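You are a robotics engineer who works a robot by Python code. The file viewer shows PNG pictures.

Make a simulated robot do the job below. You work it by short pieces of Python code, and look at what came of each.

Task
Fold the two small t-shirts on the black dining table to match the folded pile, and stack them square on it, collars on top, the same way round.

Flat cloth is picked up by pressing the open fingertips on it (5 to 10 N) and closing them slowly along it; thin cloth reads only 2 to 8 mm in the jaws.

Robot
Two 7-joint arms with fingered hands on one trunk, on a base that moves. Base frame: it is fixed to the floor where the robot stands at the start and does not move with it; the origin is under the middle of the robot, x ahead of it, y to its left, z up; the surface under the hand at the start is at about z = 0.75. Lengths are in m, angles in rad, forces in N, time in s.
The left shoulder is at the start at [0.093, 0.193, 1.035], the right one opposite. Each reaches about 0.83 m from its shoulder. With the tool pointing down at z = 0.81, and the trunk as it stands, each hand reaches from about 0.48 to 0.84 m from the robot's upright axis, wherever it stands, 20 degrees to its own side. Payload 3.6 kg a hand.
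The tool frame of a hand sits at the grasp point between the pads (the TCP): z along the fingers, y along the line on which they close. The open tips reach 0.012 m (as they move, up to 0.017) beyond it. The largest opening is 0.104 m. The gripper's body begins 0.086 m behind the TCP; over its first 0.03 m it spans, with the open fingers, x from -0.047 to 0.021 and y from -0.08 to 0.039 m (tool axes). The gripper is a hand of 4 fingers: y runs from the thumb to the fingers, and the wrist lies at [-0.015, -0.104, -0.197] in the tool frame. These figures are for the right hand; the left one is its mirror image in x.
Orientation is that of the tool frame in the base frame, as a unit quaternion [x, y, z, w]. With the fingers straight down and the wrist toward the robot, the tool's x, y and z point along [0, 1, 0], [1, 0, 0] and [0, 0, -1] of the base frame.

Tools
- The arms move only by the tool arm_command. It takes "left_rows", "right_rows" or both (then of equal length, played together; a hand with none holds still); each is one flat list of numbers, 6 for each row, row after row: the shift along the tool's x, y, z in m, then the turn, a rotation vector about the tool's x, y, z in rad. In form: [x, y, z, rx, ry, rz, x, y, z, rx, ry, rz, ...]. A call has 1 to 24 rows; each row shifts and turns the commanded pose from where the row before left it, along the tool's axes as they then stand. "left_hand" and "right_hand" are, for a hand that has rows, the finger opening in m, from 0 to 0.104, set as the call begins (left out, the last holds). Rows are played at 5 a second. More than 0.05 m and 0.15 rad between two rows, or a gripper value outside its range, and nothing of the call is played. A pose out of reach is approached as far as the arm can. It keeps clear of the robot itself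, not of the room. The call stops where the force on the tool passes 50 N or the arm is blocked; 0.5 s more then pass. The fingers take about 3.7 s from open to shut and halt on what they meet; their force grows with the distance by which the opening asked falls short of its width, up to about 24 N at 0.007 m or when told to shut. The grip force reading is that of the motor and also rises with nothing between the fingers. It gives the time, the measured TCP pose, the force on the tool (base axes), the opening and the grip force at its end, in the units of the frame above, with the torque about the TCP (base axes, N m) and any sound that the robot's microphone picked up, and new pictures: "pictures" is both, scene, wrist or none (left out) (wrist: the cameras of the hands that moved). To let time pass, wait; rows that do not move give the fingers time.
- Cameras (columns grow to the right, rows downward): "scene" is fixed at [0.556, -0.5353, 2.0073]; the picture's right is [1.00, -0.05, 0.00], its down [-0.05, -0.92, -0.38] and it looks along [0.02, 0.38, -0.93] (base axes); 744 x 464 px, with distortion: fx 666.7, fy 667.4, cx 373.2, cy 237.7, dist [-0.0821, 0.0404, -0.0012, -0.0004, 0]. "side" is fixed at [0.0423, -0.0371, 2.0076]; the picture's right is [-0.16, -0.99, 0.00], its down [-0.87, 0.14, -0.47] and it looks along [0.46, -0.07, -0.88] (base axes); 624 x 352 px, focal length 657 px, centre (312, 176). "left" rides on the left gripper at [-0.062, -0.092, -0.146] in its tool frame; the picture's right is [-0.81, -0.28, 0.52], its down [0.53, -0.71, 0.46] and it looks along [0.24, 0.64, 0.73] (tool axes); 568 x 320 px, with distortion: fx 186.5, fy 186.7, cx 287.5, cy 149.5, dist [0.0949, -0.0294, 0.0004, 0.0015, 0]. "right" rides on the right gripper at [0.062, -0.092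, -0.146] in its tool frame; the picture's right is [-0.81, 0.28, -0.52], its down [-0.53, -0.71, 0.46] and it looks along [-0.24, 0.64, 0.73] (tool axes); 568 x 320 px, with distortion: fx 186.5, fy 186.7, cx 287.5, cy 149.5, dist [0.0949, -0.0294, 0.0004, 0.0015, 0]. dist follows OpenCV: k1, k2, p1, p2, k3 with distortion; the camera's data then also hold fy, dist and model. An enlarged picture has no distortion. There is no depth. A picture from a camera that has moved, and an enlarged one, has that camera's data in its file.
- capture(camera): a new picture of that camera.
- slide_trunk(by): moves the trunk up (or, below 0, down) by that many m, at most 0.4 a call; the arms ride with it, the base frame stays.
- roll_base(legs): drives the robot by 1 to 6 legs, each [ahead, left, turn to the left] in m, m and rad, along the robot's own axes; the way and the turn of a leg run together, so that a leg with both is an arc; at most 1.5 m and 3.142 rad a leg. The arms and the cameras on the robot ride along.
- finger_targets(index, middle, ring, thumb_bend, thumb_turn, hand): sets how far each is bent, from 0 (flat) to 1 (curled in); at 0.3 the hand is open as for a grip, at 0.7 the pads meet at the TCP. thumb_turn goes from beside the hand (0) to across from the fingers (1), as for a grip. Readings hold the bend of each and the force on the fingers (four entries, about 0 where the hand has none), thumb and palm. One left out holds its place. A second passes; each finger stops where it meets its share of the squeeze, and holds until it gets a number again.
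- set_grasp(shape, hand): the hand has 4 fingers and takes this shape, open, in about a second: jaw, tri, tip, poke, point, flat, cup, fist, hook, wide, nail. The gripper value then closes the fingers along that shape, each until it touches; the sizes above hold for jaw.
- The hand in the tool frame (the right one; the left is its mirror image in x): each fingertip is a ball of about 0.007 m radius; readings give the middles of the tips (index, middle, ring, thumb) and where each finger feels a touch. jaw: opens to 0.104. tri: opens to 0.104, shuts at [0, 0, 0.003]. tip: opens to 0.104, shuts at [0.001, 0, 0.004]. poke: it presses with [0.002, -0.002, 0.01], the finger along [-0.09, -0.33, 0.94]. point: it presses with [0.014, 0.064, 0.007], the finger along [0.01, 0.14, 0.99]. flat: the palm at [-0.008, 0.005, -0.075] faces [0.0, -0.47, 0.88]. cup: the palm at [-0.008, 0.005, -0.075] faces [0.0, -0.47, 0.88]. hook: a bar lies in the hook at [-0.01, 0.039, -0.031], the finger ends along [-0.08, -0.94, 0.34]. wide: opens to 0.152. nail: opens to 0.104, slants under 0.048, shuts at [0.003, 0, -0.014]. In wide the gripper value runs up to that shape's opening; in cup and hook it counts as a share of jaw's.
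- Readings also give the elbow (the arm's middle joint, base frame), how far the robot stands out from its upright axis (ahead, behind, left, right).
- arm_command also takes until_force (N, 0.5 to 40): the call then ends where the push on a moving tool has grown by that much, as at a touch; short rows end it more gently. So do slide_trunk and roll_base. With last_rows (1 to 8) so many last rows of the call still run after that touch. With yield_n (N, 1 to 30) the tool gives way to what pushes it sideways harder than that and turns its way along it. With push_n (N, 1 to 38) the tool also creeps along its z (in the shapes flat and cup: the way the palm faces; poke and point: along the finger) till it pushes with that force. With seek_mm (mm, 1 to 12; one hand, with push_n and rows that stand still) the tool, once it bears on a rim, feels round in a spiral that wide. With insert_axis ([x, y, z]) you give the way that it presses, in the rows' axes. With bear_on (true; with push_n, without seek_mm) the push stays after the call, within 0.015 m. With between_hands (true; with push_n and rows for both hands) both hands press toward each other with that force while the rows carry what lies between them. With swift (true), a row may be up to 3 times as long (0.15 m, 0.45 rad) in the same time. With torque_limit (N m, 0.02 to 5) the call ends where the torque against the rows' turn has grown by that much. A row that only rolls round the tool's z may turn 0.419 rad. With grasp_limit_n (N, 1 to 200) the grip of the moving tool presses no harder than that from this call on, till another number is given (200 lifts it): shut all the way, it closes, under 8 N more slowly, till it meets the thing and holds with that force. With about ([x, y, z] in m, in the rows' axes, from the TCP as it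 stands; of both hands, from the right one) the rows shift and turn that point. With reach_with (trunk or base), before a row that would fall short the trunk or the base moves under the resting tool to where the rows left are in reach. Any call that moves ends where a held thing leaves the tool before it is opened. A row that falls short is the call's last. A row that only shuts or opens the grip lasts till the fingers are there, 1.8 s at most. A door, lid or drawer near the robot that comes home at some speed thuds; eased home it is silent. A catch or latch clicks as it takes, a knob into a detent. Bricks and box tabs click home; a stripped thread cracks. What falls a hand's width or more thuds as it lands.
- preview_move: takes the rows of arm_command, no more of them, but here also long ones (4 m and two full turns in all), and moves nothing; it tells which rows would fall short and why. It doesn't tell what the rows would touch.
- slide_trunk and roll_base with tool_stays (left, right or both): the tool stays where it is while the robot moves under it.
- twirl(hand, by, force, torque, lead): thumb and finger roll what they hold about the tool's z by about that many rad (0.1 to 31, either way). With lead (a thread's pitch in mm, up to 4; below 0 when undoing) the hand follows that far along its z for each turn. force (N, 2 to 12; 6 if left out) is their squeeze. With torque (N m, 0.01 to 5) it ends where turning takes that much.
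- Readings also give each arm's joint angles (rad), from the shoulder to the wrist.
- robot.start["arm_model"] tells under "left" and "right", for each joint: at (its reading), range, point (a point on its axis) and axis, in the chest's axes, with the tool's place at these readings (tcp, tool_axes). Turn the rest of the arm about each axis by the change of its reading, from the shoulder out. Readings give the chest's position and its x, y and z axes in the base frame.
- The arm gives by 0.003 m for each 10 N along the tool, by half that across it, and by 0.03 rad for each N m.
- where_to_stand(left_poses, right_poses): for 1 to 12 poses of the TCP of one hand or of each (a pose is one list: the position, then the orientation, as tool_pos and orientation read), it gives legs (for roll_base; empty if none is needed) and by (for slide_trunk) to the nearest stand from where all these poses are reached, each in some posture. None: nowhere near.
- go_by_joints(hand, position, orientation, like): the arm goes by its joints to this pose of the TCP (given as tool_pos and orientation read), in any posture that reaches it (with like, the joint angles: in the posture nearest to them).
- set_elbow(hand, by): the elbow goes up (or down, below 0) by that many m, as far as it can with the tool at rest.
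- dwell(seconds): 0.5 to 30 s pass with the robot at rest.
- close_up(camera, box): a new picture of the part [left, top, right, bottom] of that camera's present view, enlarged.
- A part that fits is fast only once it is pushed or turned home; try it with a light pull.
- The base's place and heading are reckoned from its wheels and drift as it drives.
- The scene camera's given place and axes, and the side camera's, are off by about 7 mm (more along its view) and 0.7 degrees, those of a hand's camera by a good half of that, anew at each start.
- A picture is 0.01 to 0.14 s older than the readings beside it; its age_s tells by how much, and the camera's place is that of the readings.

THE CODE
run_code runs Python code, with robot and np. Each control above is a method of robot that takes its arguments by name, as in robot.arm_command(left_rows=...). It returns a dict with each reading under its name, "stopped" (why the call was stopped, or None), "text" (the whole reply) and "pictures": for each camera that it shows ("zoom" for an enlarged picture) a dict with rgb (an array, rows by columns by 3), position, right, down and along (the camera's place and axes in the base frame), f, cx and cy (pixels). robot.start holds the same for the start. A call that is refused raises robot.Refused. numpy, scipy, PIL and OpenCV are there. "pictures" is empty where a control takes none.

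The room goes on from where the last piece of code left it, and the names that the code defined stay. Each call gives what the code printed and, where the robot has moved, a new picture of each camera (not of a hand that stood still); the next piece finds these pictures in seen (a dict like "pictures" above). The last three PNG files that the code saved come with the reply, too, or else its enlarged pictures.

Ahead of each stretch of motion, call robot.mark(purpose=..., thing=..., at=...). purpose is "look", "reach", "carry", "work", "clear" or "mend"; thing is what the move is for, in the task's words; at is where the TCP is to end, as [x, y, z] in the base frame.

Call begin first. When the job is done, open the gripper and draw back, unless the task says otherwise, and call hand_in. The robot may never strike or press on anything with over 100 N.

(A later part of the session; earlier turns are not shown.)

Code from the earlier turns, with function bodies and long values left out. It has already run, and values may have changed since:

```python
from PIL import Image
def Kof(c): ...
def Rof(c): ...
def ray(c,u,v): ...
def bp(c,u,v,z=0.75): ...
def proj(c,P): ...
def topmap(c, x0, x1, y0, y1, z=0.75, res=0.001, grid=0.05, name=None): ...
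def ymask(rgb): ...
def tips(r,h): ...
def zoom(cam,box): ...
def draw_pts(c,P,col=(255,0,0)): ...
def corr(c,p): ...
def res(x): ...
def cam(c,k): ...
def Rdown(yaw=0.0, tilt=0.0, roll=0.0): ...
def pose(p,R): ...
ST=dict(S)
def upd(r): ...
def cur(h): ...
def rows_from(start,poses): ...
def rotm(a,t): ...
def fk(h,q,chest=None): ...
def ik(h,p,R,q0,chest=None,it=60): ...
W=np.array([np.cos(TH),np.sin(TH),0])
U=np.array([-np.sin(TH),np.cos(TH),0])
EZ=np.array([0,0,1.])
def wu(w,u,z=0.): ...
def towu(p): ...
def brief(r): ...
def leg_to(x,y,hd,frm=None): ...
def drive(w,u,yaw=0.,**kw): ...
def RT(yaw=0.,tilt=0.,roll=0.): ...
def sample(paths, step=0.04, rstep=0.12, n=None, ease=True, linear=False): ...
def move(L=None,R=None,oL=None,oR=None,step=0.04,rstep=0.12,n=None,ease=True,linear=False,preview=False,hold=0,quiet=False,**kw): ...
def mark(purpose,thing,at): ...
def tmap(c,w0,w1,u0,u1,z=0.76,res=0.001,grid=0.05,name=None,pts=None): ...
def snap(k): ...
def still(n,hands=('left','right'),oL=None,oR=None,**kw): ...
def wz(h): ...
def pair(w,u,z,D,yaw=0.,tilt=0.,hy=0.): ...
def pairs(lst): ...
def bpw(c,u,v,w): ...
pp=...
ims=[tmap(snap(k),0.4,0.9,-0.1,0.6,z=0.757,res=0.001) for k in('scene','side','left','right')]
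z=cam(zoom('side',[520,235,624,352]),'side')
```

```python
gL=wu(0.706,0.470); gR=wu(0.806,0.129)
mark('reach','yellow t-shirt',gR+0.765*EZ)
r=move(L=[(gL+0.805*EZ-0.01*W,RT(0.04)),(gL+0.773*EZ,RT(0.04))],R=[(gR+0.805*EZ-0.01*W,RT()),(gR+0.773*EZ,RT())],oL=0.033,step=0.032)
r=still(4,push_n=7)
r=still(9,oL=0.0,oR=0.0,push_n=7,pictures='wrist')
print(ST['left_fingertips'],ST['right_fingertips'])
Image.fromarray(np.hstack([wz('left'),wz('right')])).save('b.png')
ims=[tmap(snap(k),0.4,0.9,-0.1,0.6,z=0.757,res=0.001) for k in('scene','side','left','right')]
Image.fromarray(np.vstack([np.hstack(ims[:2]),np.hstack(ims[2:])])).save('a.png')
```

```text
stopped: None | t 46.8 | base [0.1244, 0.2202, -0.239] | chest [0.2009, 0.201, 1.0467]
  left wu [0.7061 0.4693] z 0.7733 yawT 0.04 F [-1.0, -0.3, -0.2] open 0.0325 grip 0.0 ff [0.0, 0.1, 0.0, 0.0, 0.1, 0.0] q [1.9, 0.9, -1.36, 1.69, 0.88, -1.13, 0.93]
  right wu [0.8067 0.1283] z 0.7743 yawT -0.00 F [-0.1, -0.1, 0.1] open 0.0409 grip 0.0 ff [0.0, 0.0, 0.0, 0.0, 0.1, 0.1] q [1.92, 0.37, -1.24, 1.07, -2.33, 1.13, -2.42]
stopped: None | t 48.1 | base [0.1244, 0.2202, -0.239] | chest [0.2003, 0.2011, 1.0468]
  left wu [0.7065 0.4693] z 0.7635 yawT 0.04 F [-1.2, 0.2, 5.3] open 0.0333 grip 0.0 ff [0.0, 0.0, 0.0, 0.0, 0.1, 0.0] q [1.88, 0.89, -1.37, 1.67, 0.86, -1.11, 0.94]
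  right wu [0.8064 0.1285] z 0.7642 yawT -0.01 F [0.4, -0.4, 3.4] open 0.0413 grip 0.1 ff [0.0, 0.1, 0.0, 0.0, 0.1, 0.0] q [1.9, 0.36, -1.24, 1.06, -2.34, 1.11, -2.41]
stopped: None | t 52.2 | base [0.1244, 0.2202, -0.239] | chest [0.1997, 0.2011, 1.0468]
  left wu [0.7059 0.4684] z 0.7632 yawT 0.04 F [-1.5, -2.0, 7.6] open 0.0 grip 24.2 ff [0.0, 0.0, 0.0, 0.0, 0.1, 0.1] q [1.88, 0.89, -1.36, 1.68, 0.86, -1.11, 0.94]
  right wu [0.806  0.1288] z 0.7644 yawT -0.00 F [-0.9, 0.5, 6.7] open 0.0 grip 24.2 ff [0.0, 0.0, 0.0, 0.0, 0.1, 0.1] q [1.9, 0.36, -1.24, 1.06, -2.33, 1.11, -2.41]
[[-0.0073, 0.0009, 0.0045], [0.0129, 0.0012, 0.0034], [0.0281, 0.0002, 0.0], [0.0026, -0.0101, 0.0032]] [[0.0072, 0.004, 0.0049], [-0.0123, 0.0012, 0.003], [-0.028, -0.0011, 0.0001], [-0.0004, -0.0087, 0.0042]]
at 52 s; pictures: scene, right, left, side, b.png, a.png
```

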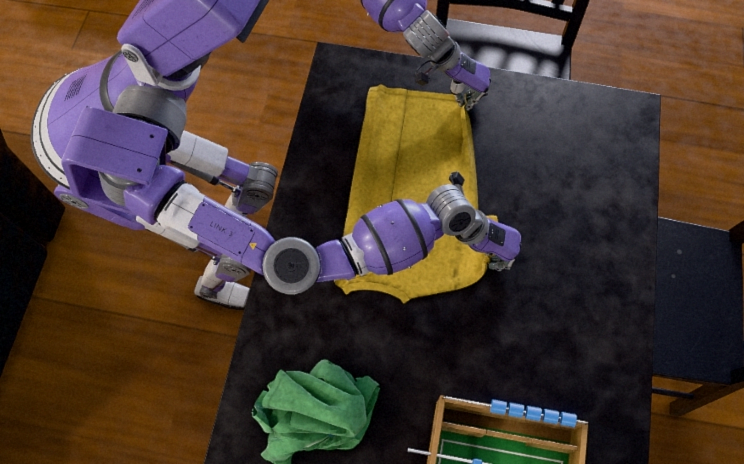

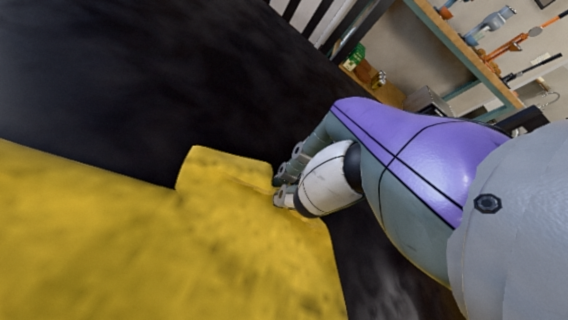

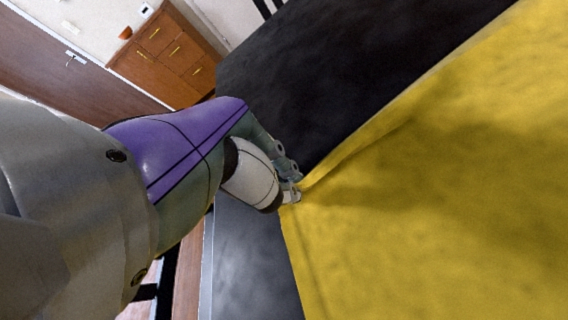

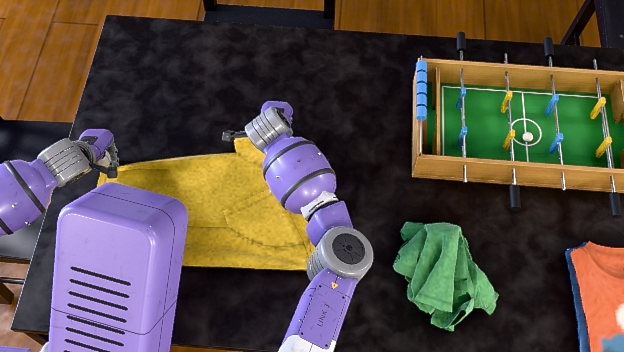

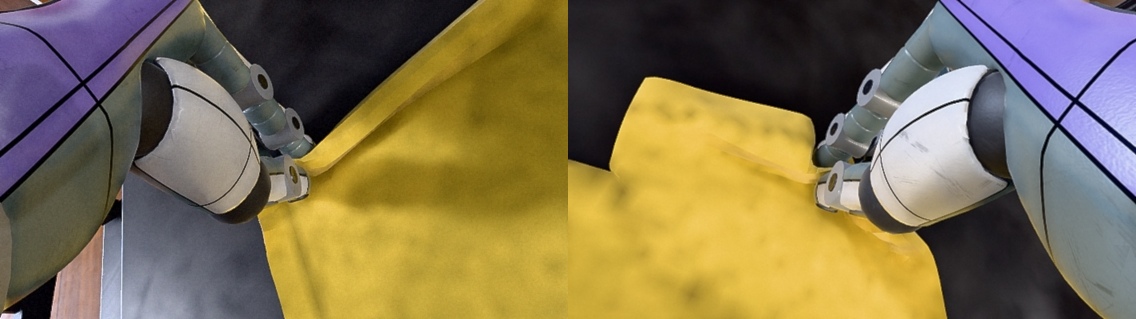

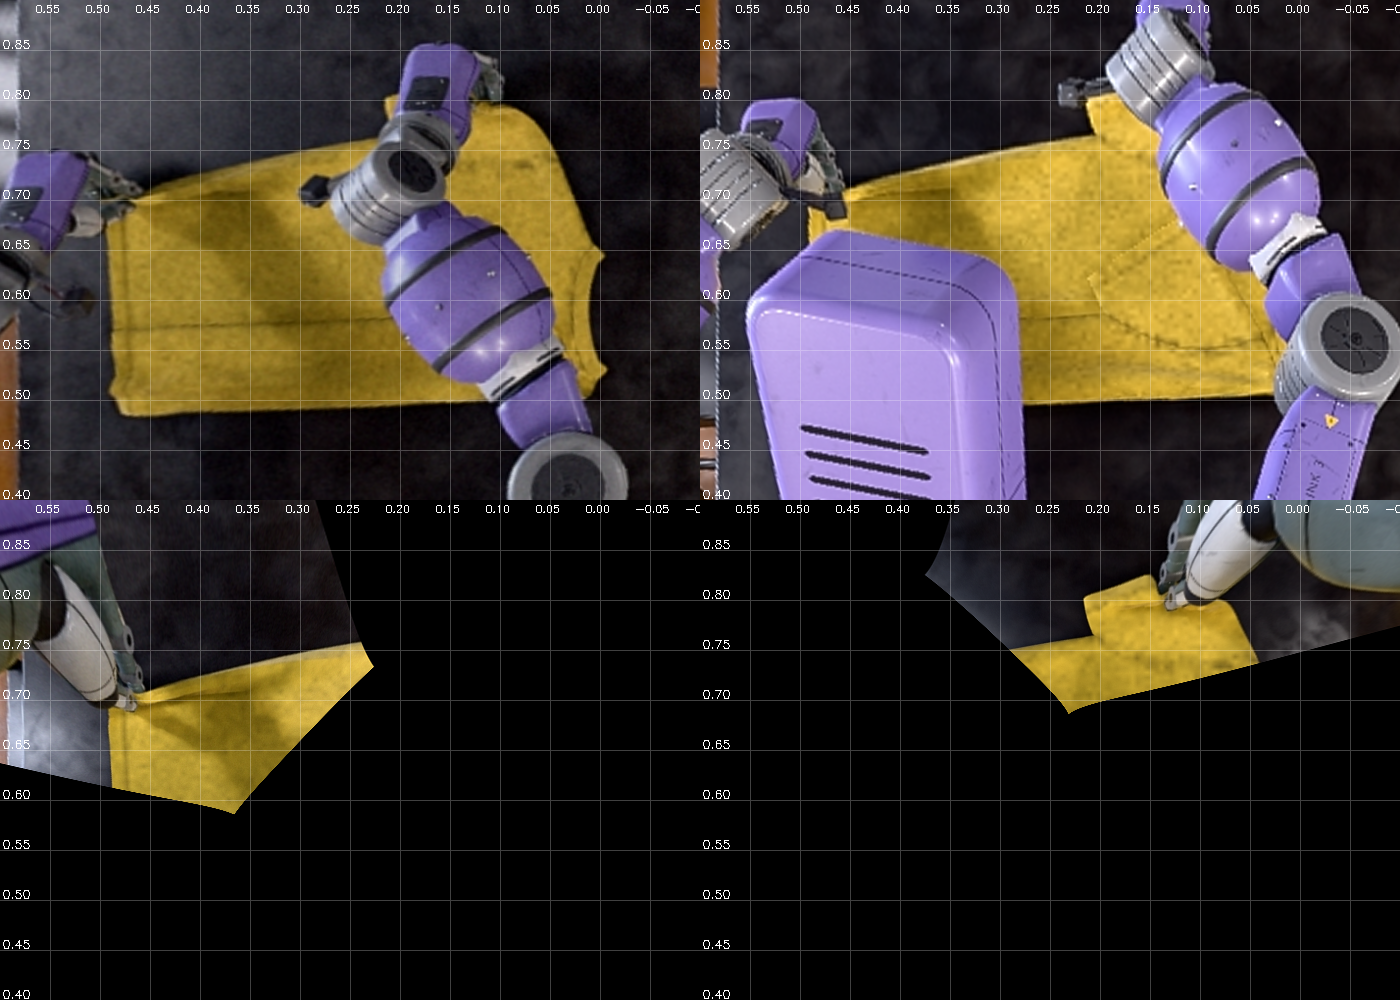

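```python
mark('work','yellow t-shirt',wu(0.60,0.135,0.78))
L=[(wu(0.703,0.467,0.785),RT(0.04)),(wu(0.688,0.466,0.802),RT(0.04,0.1)),(wu(0.670,0.466,0.797),RT(0.04,0.2)),(wu(0.658,0.467,0.778),RT(0.04,0.25))]
R_=[(wu(0.785,0.131,0.815),RT(0,0.05)),(wu(0.71,0.133,0.86),RT(0,0.15)),(wu(0.635,0.134,0.83),RT(0,0.25)),(wu(0.598,0.134,0.782),RT(0,0.3))]
move(L=L,R=R_,preview=True,step=0.022)
r=move(L=L,R=R_,step=0.022,pictures='wrist')
print(ST['left_fingertips'],ST['right_fingertips'])
def quad(w0=0.4,w1=0.9,u0=-0.1,u1=0.6,z=0.76,res=0.001,name='a.png',pts=None):
    ims=[tmap(snap(k),w0,w1,u0,u1,z=z,res=res,pts=pts) for k in('scene','side','left','right')]
    Image.fromarray(np.vstack([np.hstack(ims[:2]),np.hstack(ims[2:])])).save(name)
quad()
```

```text
N 15 ['every row is in reach']
stopped: None | t 55.8 | base [0.1244, 0.2202, -0.239] | chest [0.2009, 0.2009, 1.0466]
  left wu [0.6586 0.4682] z 0.7736 yawT 0.04 F [-0.7, -0.5, 0.2] open 0.0 grip 24.2 ff [0.0, 0.1, 0.0, 0.0, 0.0, 0.1] q [1.74, 1.08, -1.34, 2.05, 0.48, -1.1, 1.23]
  right wu [0.599  0.1341] z 0.7778 yawT 0.00 F [0.3, 0.0, 0.2] open 0.0 grip 23.9 ff [0.0, 0.0, 0.0, 0.0, 0.0, 0.0] q [1.84, 0.84, -1.56, 2.28, -2.86, 1.45, -1.62]
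[[-0.0061, 0.0011, 0.0034], [0.0128, 0.0007, 0.0045], [0.0281, 0.0002, 0.0], [0.0026, -0.0101, 0.0032]] [[0.0072, 0.004, 0.0049], [-0.0123, 0.0012, 0.003], [-0.028, -0.0011, 0.0001], [-0.0004, -0.0087, 0.0042]]
at 56 s; pictures: scene, right, left, side, a.png
```

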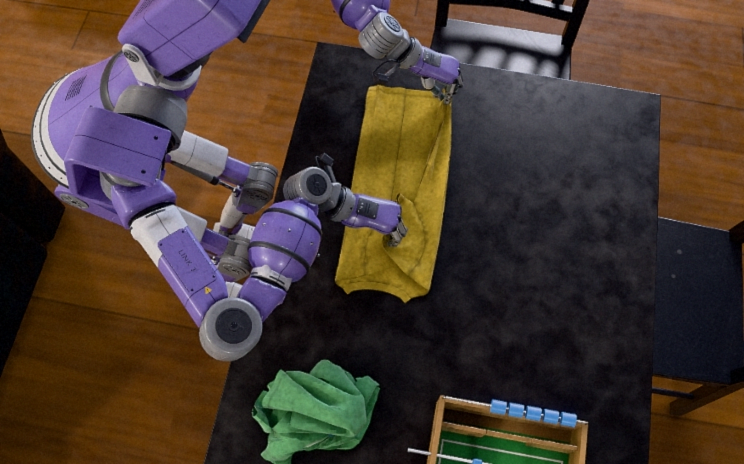

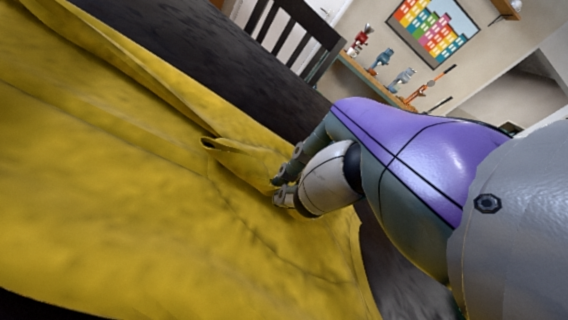

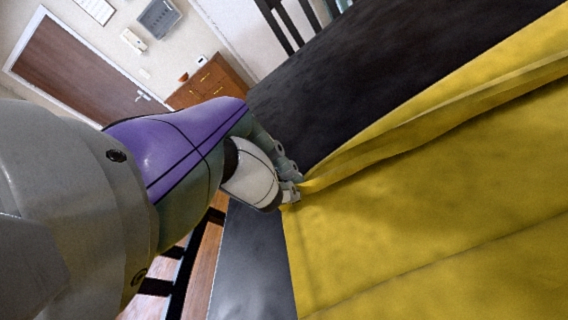

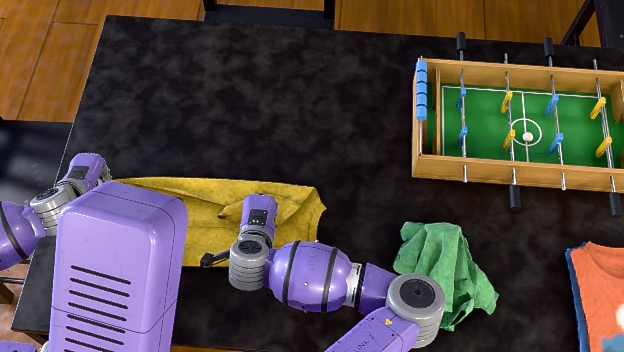

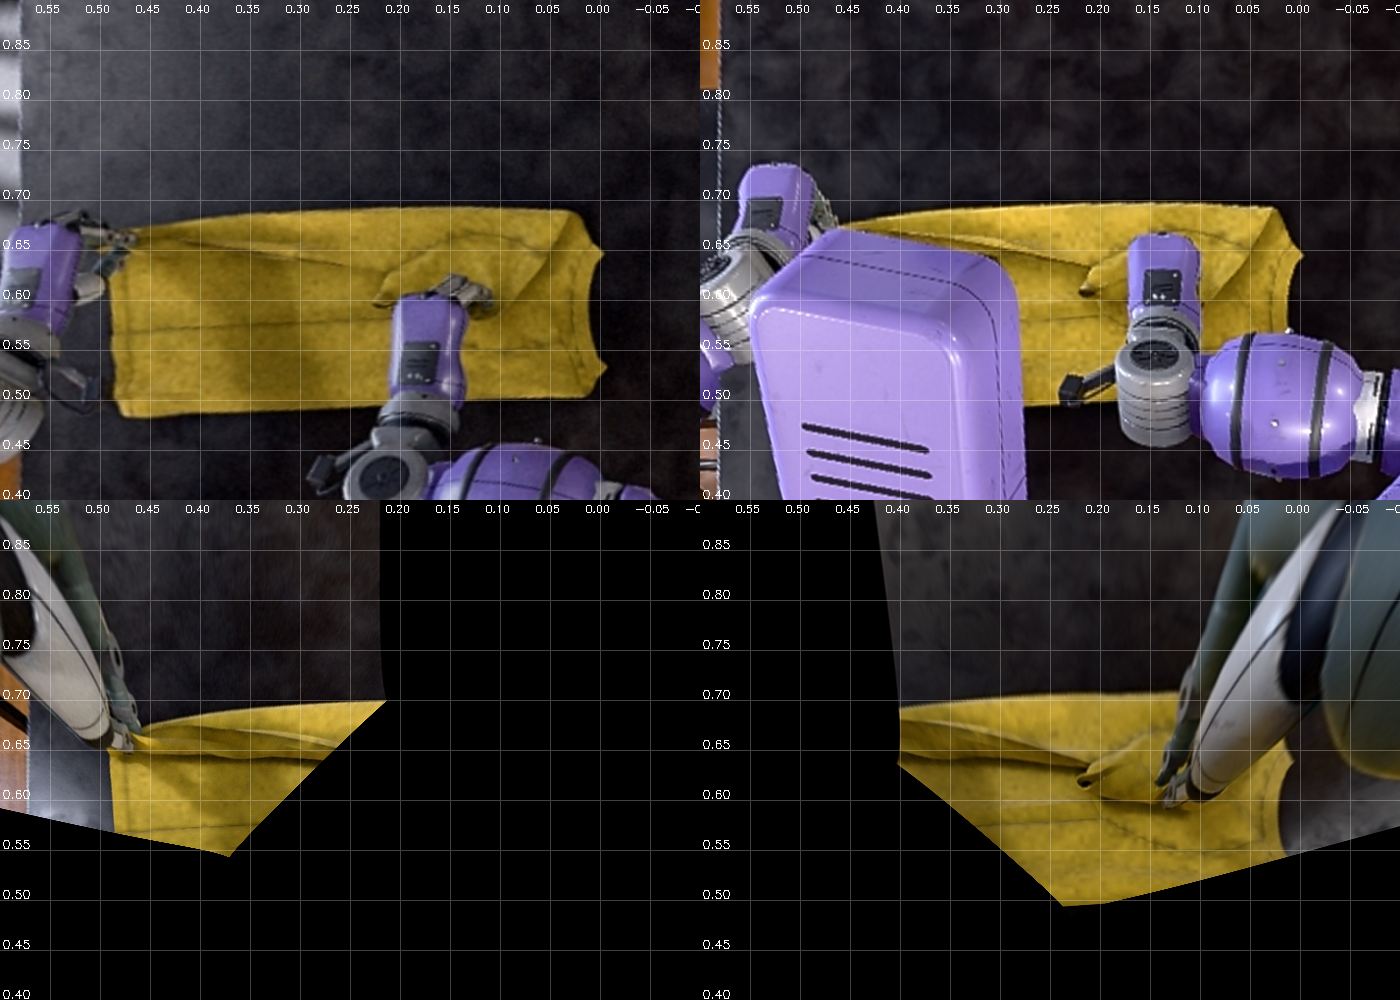

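```python
mark('clear','yellow t-shirt',wu(0.55,0.12,0.86))
L=[(wu(0.635,0.468,0.776),RT(0.04,0.1)),(wu(0.600,0.468,0.777),RT(0.04,0.0))]
R_=[(wu(0.575,0.134,0.780),RT(0,0.12)),(wu(0.542,0.134,0.781),RT(0,0.0))]
r=move(L=L,R=R_,oL=0.035,oR=0.035,n=8,ease=False,quiet=True)
r=move(L=[(wu(0.595,0.468,0.81),RT(0.04)),(wu(0.60,0.42,0.88),RT(0.1))],R=[(wu(0.538,0.132,0.81),RT()),(wu(0.55,0.06,0.89),RT())],step=0.03)
quad()
```

```text
stopped: None | t 59.5 | base [0.1244, 0.2202, -0.239] | chest [0.2008, 0.2011, 1.0479]
  left wu [0.6    0.4186] z 0.8799 yawT 0.10 F [-0.3, -0.3, 0.0] open 0.035 grip 0.1 ff [0.0, 0.0, 0.0, 0.0, 0.0, 0.0] q [2.04, 0.96, -1.24, 2.16, 0.99, -1.58, 1.22]
  right wu [0.5502 0.0604] z 0.8902 yawT -0.00 F [-0.1, -0.1, 0.2] open 0.0343 grip 0.1 ff [0.0, 0.0, 0.0, 0.1, 0.0, 0.0] q [2.09, 1.09, -1.24, 2.34, -2.06, 1.55, -1.94]
at 59 s; pictures: scene, right, left, side, a.png
```

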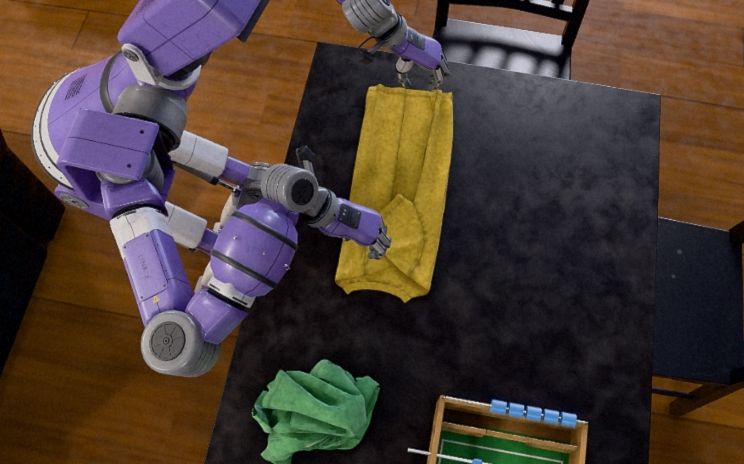

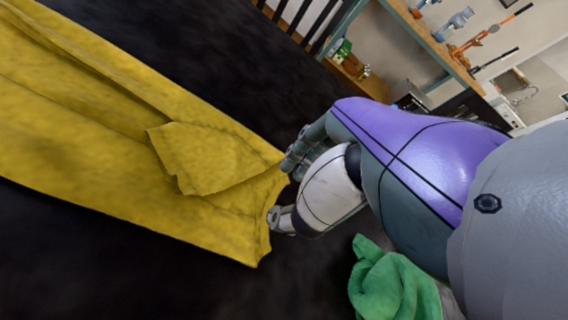

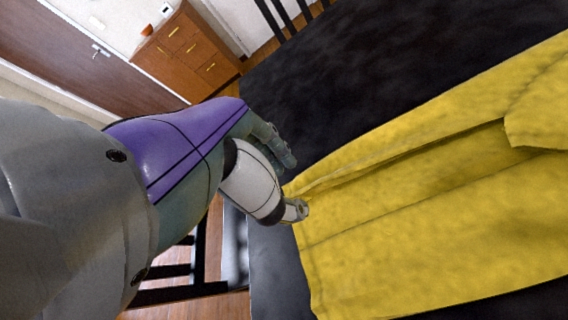

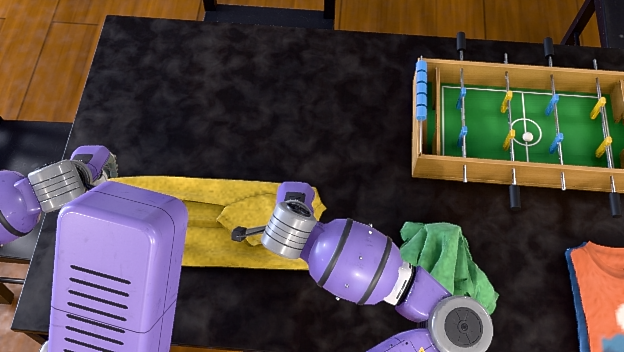

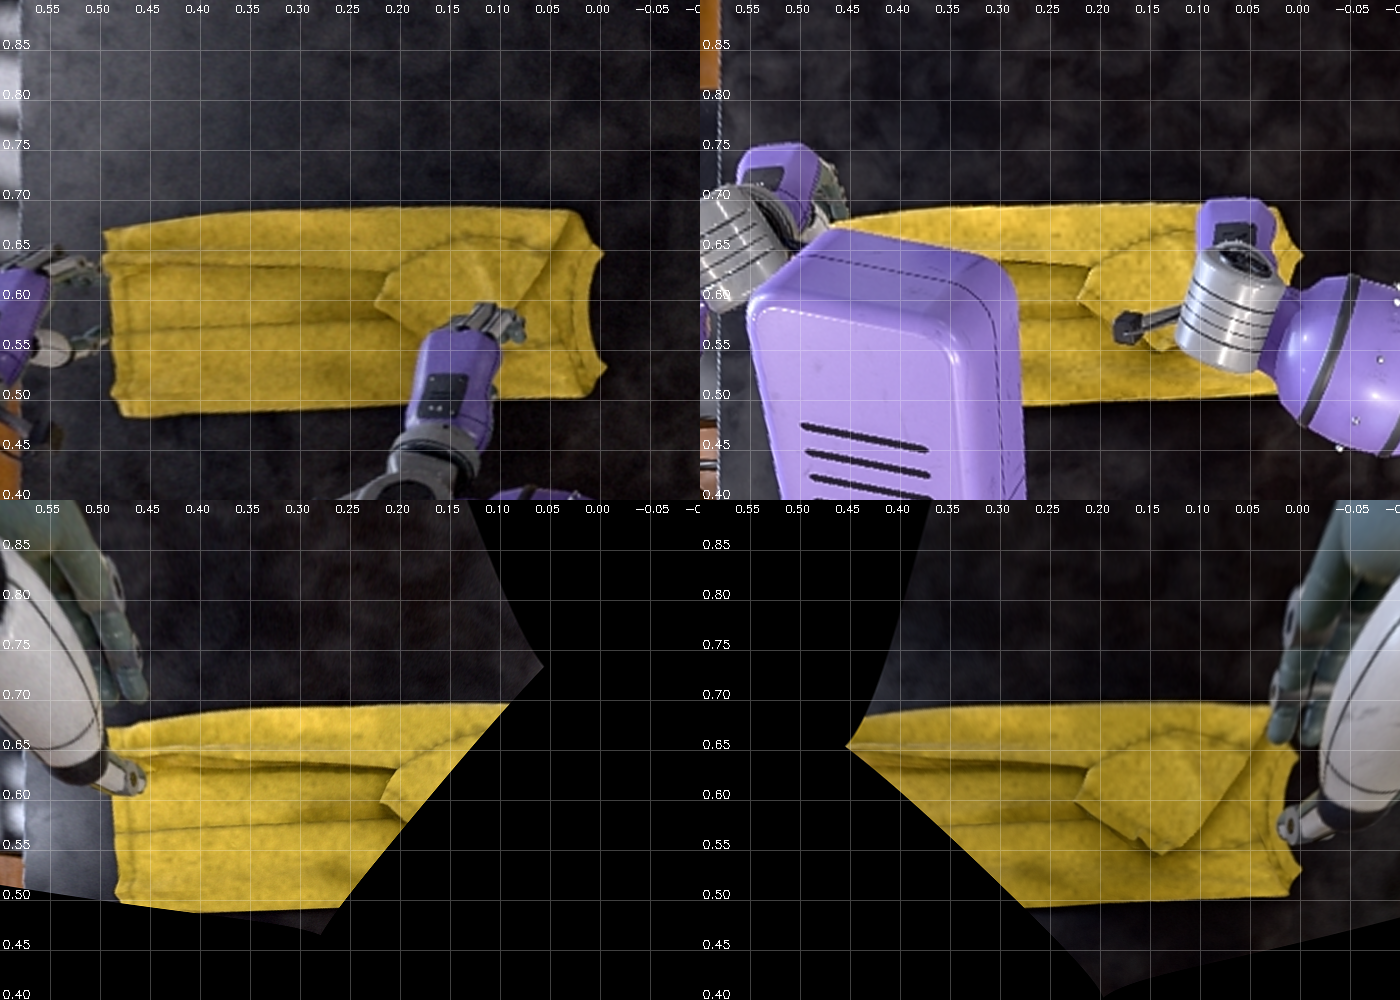

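```python
def simik(sm,chest=None):
    for h in sm:
        q=ST[h+'_joint angles']; worst=0; Q=[]
        for p,R in sm[h]:
            q,e,er=ik(h,p,R,q,chest,it=15); worst=max(worst,e+0.3*er); Q.append(q)
        Q=np.array(Q); print(h,'worst %.3f'%worst,'min',Q.min(0).round(2),'max',Q.max(0).round(2))
yl,yr=-0.6,0.6
L=[(wu(0.497,0.458,0.82),RT(yl)),(wu(0.497,0.458,0.765),RT(yl)),(wu(0.512,0.40,0.85),RT(yl)),(wu(0.52,0.25,0.93),RT(yl)),(wu(0.525,0.12,0.86),RT(yl)),(wu(0.53,0.04,0.785),RT(yl))]
R_=[(wu(0.664,0.458,0.82),RT(yr)),(wu(0.664,0.458,0.765),RT(yr)),(wu(0.652,0.40,0.85),RT(yr)),(wu(0.66,0.25,0.93),RT(yr)),(wu(0.665,0.12,0.86),RT(0.5)),(wu(0.67,0.04,0.785),RT(0.45))]
sm=move(L=L,R=R_,preview=True); simik(sm)
```

```text
N 37 ['every row is in reach']
left worst 0.000 min [ 1.62 -0.02 -1.59  1.71  0.81 -1.52  0.42] max [ 2.29  1.46 -1.1   2.44  1.28 -0.85  1.23]
right worst 0.000 min [ 2.15 -0.16 -1.76  1.07 -2.06  0.8  -2.7 ] max [ 2.36  1.   -1.4   2.31 -1.79  1.52 -1.76]
at 59 s; pictures: scene, side
```

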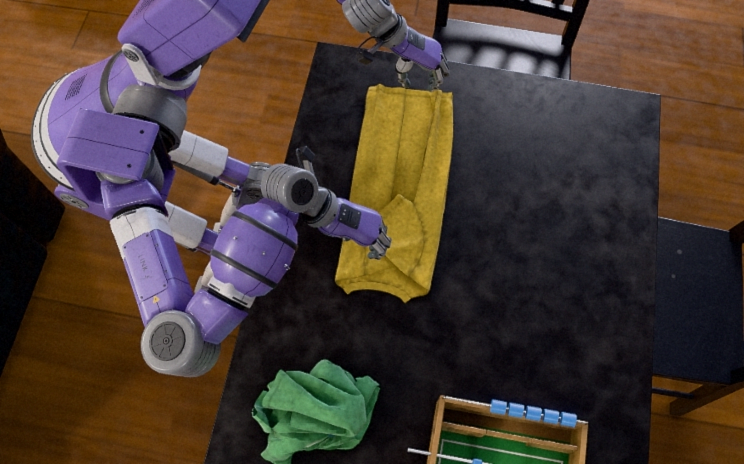

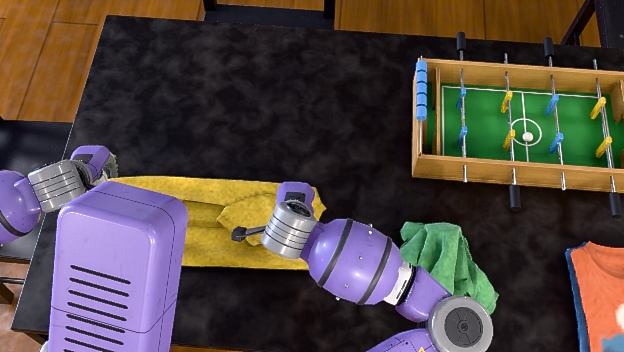

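```python
gL=wu(0.496,0.457); gR=wu(0.664,0.458)
mark('reach','yellow t-shirt',gL+0.765*EZ)
r=move(L=[(wu(0.52,0.455,0.85),RT(-0.4)),(gL+0.805*EZ,RT(yl)),(gL+0.777*EZ,RT(yl))],R=[(wu(0.645,0.31,0.87),RT(0.4)),(gR+0.81*EZ-0.008*U,RT(yr)),(gR+0.777*EZ,RT(yr))],oL=0.04,oR=0.04,step=0.04)
r=still(6,push_n=7,pictures='wrist')
Image.fromarray(np.hstack([wz('left'),wz('right')])).save('b.png')
print(ST['left_ft_torque'],ST['right_ft_torque'])
quad(0.42,0.74,0.3,0.58,res=0.0006,pts=[towu(p) for h in('left','right') for p in tips(ST,h)])
```

```text
stopped: None | t 62.8 | base [0.1244, 0.2202, -0.239] | chest [0.2008, 0.201, 1.047]
  left wu [0.4958 0.4583] z 0.777 yawT -0.60 F [-0.5, -0.6, -0.1] open 0.0385 grip 0.1 ff [0.0, 0.1, 0.1, 0.1, 0.0, 0.0] q [1.75, 1.45, -1.35, 2.38, 1.12, -0.86, 0.44]
  right wu [0.662  0.4587] z 0.778 yawT 0.61 F [-0.2, 0.0, 0.3] open 0.0388 grip 0.2 ff [0.1, 0.1, 0.0, 0.1, 0.1, 0.0] q [2.05, -0.15, -1.55, 1.09, -2.15, 1.03, -2.39]
stopped: None | t 64.5 | base [0.1244, 0.2202, -0.239] | chest [0.2002, 0.201, 1.0471]
  left wu [0.4962 0.4575] z 0.7651 yawT -0.60 F [-0.6, 0.7, 7.4] open 0.0381 grip 0.0 ff [0.0, 0.0, 0.0, 0.0, 0.0, 0.0] q [1.72, 1.44, -1.36, 2.37, 1.06, -0.83, 0.46]
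  right wu [0.6615 0.4585] z 0.7657 yawT 0.60 F [0.1, 0.0, 5.6] open 0.0392 grip 0.1 ff [0.1, 0.1, 0.0, 0.0, 0.0, 0.1] q [2.02, -0.15, -1.56, 1.08, -2.16, 1.01, -2.39]
[-0.07, -0.2, 0.06] [-0.05, 0.18, 0.01]
at 65 s; pictures: scene, right, left, side, b.png, a.png
```

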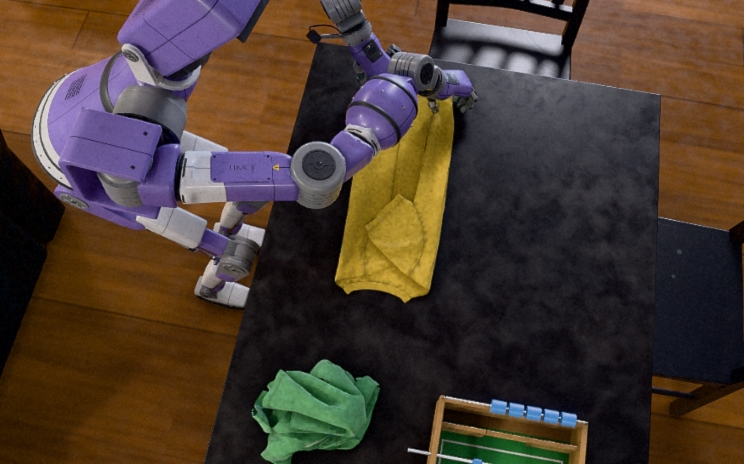

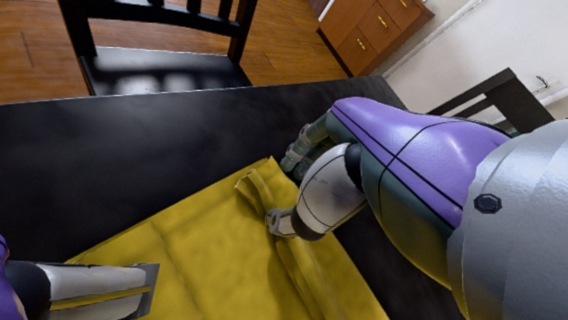

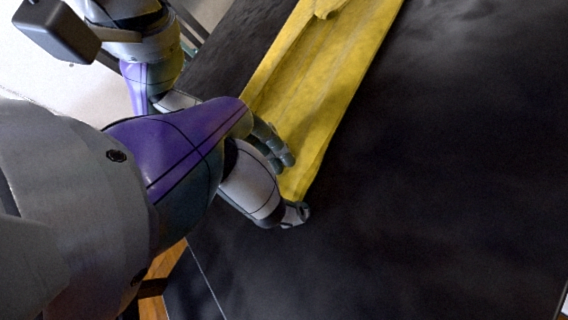

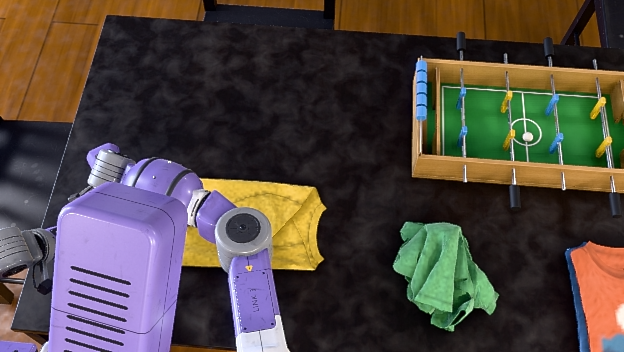

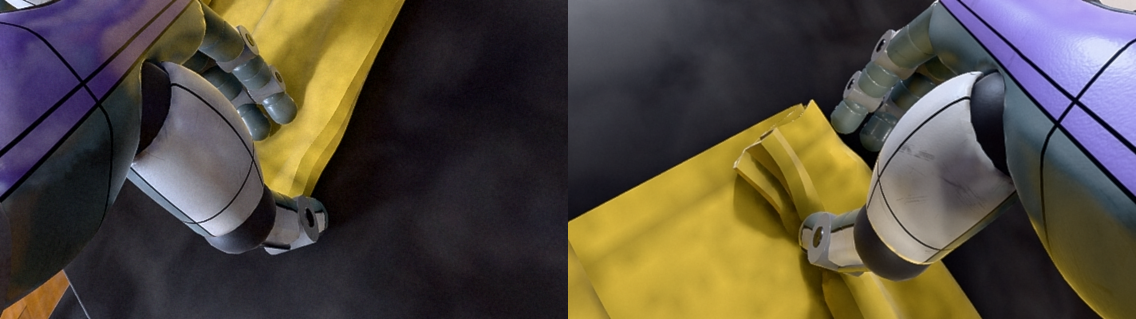

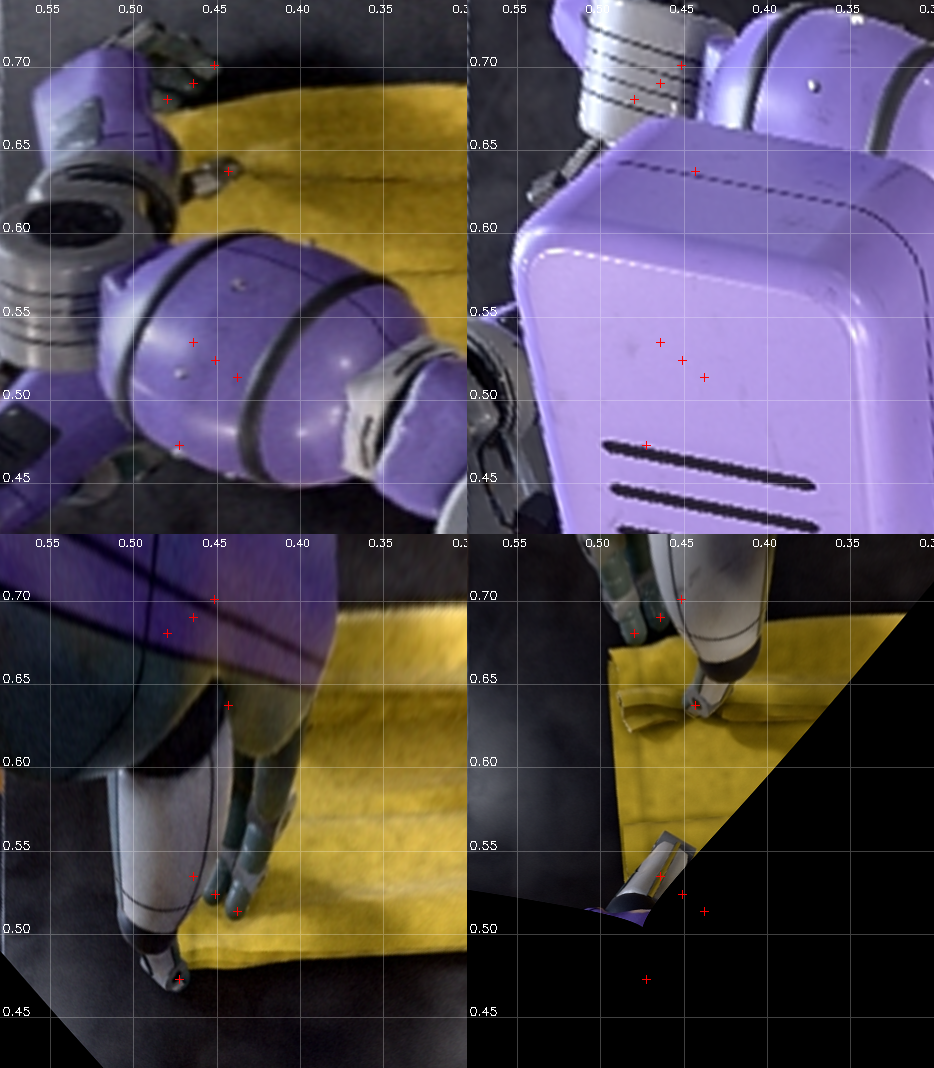

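```python
def close_shift(dl=None,dr=None,n=7,extra=3,push=7,**kw):
    a={}
    for h,d in(('left',dl),('right',dr)):
        if d is None: continue
        a[h+'_rows']=[0,d/n,0,0,0,0]*n+[0.]*(6*extra); a[h+'_hand']=0.0
    r=upd(robot.arm_command(**a,push_n=push,**kw)); brief(r)
    for h in('left','right'): print(h,ST[h+'_fingertips'])
    return r
r=close_shift(0.015,-0.014,pictures='wrist')
Image.fromarray(np.hstack([wz('left'),wz('right')])).save('b.png')
```

```text
stopped: None | t 67.5 | base [0.1244, 0.2202, -0.239] | chest [0.2001, 0.2009, 1.047]
  left wu [0.5082 0.4485] z 0.766 yawT -0.60 F [1.0, -1.8, 6.9] open 0.0 grip 23.9 ff [0.0, 0.1, 0.1, 0.0, 0.0, 0.0] q [1.73, 1.39, -1.35, 2.34, 1.06, -0.86, 0.48]
  right wu [0.6499 0.4509] z 0.7661 yawT 0.61 F [-0.9, 0.2, 6.5] open 0.0 grip 23.9 ff [0.1, 0.0, 0.0, 0.0, 0.0, 0.0] q [2.03, -0.1, -1.57, 1.18, -2.19, 1.04, -2.33]
left [[-0.0065, 0.006, 0.005], [0.0101, 0.006, 0.0047], [0.0276, -0.0002, -0.0003], [-0.0005, -0.008, 0.0044]]
right [[0.0056, 0.0026, 0.004], [-0.0125, 0.001, 0.0037], [-0.0279, -0.0014, 0.0008], [-0.0003, -0.0115, 0.0027]]
at 67 s; pictures: scene, right, left, side, b.png
```

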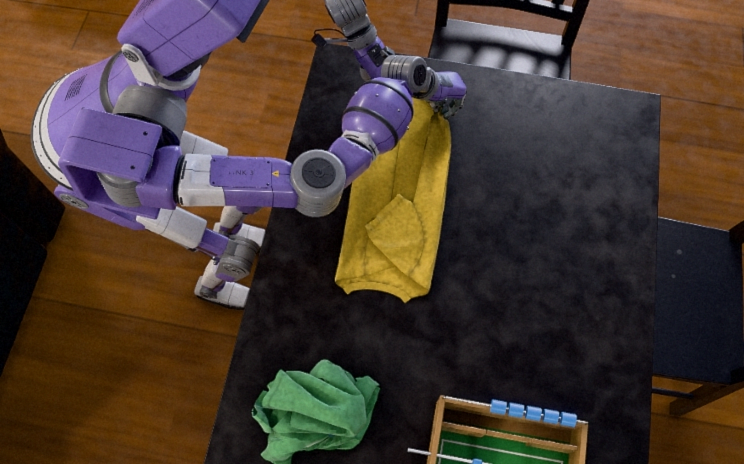

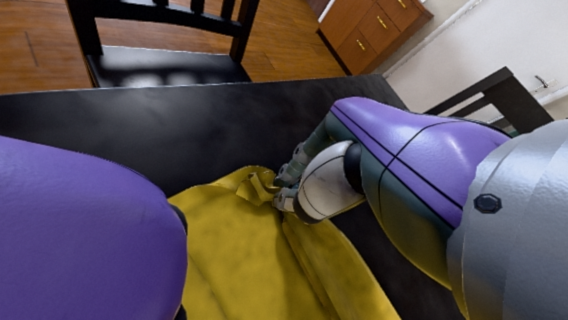

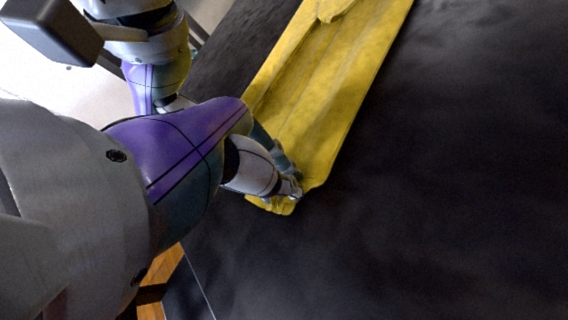

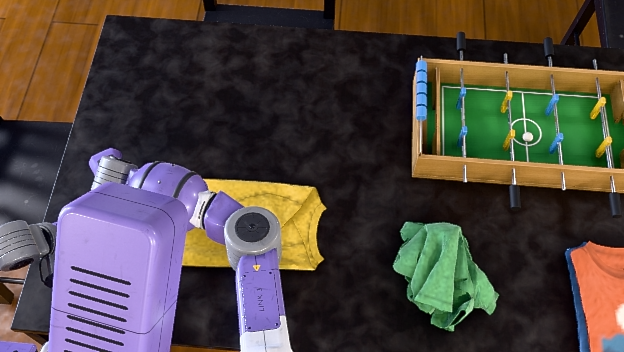

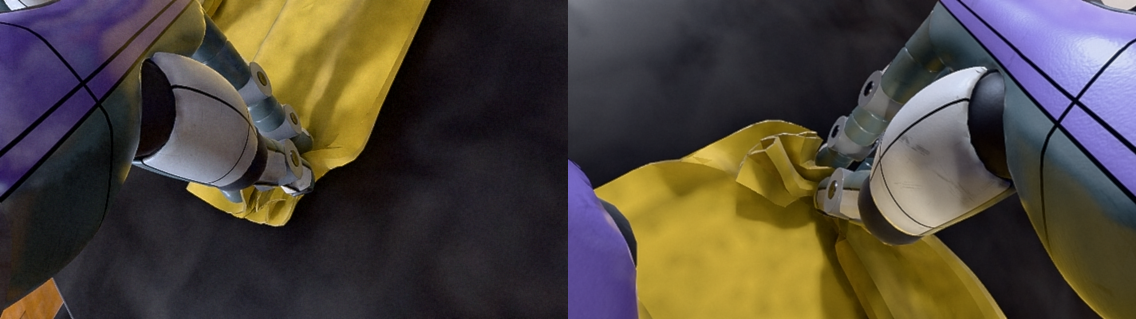

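```python
mark('work','yellow t-shirt',wu(0.526,0.04,0.787))
arc=[(0.438,0.80),(0.365,0.885),(0.25,0.925),(0.13,0.875),(0.062,0.815),(0.040,0.787)]
L=[(wu(0.508+0.04*(0.449-u),u,z),RT(yl)) for u,z in arc]
R_=[(wu(0.650+0.04*(0.449-u),u+0.002,z),RT(0.6 if u>0.2 else 0.52)) for u,z in arc]
r=move(L=L[:2],R=R_[:2],step=0.025,ease=False)
if min(ST['left_grip_force'],ST['right_grip_force'])>15:
    r=move(L=L[2:],R=R_[2:],step=0.028)
quad(0.4,0.8,-0.1,0.45,res=0.0008,z=0.765)
```

```text
stopped: None | t 69.2 | base [0.1244, 0.2202, -0.239] | chest [0.201, 0.201, 1.0468]
  left wu [0.5114 0.3651] z 0.8807 yawT -0.60 F [0.0, 0.5, 0.2] open 0.0 grip 24.1 ff [0.1, 0.0, 0.0, 0.0, 0.0, 0.1] q [2.02, 1.09, -1.19, 2.4, 1.26, -1.29, 0.72]
  right wu [0.6535 0.367 ] z 0.8821 yawT 0.60 F [0.2, 0.2, 0.2] open 0.0 grip 24.4 ff [0.1, 0.1, 0.0, 0.0, 0.0, 0.0] q [2.21, 0.16, -1.44, 1.48, -2.0, 1.22, -2.37]
stopped: None | t 73.1 | base [0.1244, 0.2202, -0.239] | chest [0.201, 0.2011, 1.0461]
  left wu [0.5242 0.0403] z 0.7857 yawT -0.60 F [-0.4, -0.2, 0.8] open 0.0 grip 24.4 ff [0.0, 0.0, 0.0, 0.0, 0.1, 0.0] q [2.0, -0.02, -1.55, 1.73, 0.78, -1.37, 1.19]
  right wu [0.6662 0.0412] z 0.7882 yawT 0.52 F [-0.2, 0.6, 0.4] open 0.0 grip 23.6 ff [0.0, 0.0, 0.0, 0.0, 0.0, 0.0] q [1.94, 1.0, -1.38, 1.76, -1.88, 0.94, -2.87]
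at 76 s; pictures: scene, right, left, side, a.png
```

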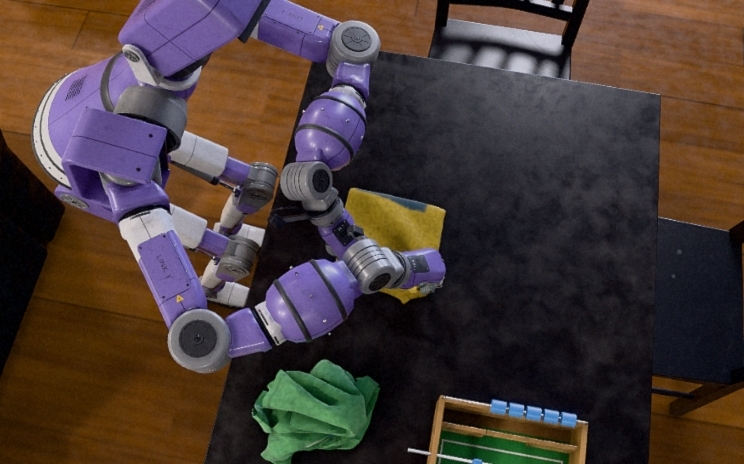

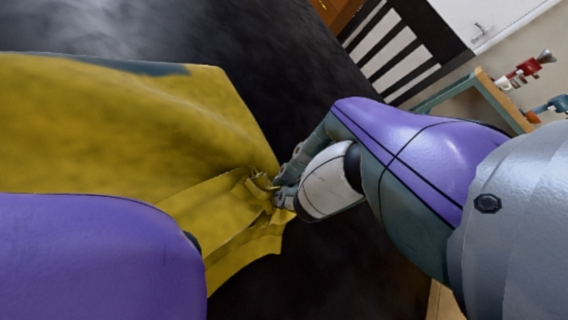

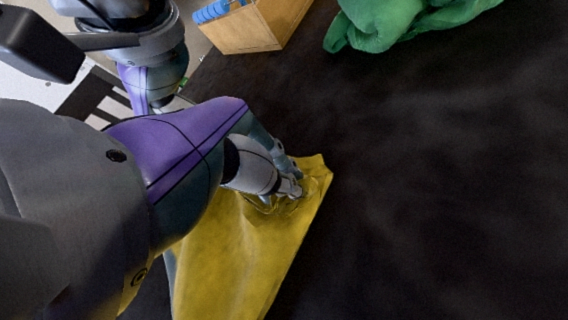

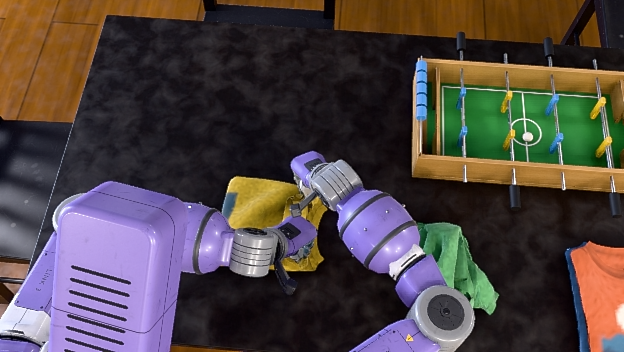

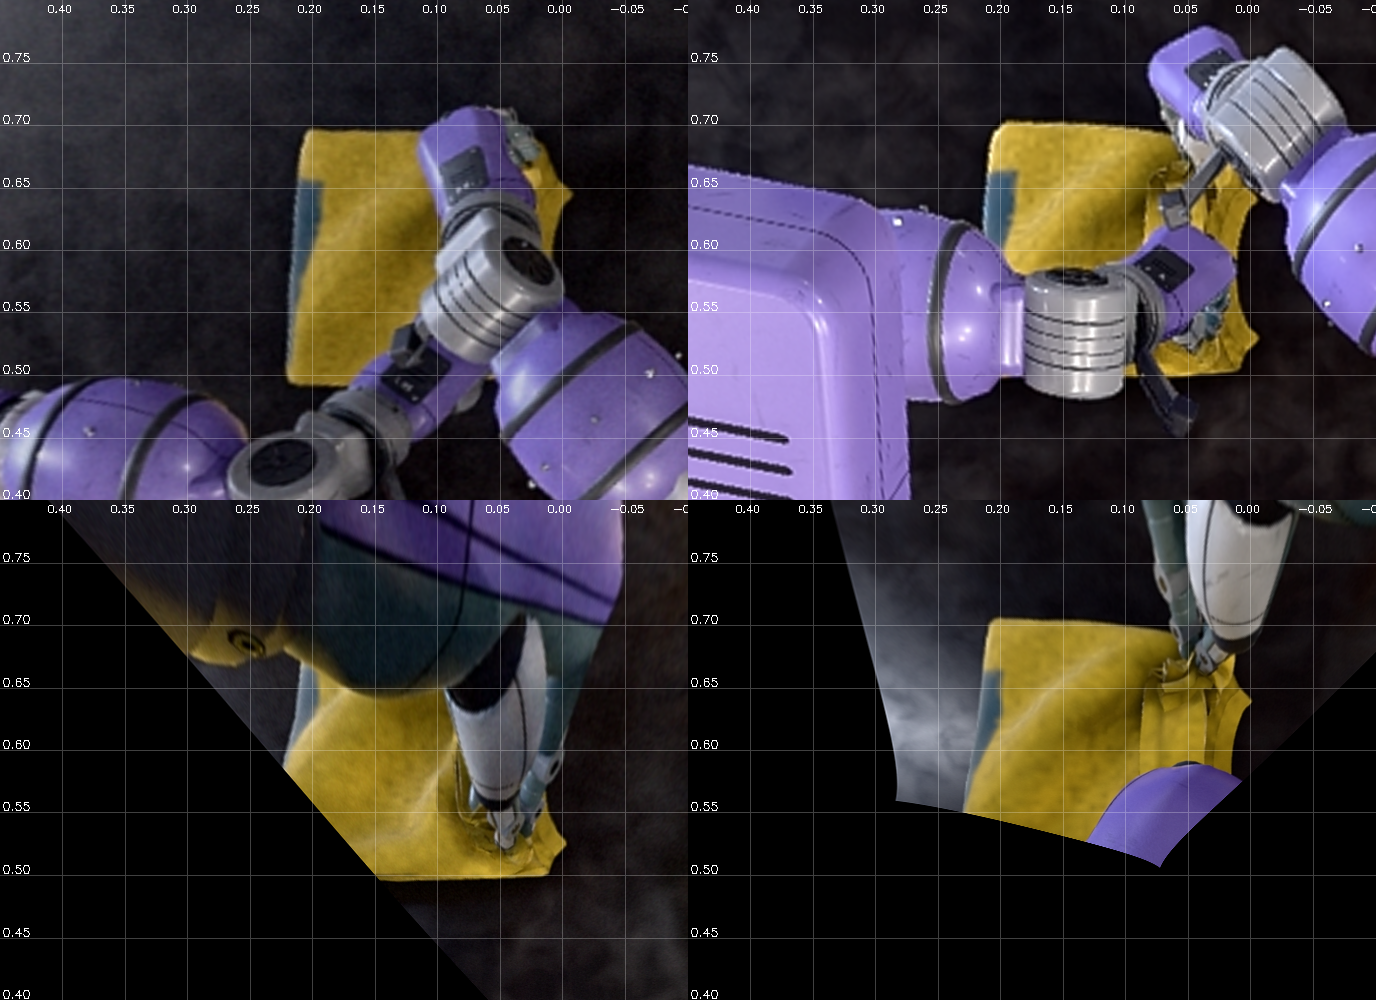

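```python
arc=[(0.075,0.825),(0.14,0.865),(0.135,0.83),(0.098,0.789)]
L=[(wu(0.508+0.04*(0.449-u),u-0.002,z),RT(yl)) for u,z in arc]
R_=[(wu(0.650+0.04*(0.449-u),u+0.002,z),RT(0.55)) for u,z in arc]
mark('mend','yellow t-shirt',L[-1][0])
r=move(L=L,R=R_,step=0.025)
quad(0.4,0.8,-0.1,0.45,res=0.0008,z=0.765)
```

```text
stopped: None | t 79.3 | base [0.1244, 0.2202, -0.239] | chest [0.2009, 0.201, 1.0468]
  left wu [0.5226 0.0968] z 0.7898 yawT -0.60 F [0.0, -0.2, 0.5] open 0.0 grip 24.0 ff [0.0, 0.0, 0.0, 0.0, 0.0, 0.0] q [1.99, 0.16, -1.53, 1.93, 0.78, -1.39, 1.19]
  right wu [0.6643 0.1   ] z 0.7895 yawT 0.55 F [0.0, 0.4, 0.7] open 0.0 grip 24.1 ff [0.0, 0.1, 0.0, 0.1, 0.0, 0.1] q [1.96, 0.88, -1.41, 1.78, -1.96, 0.97, -2.73]
at 82 s; pictures: scene, right, left, side, a.png
```

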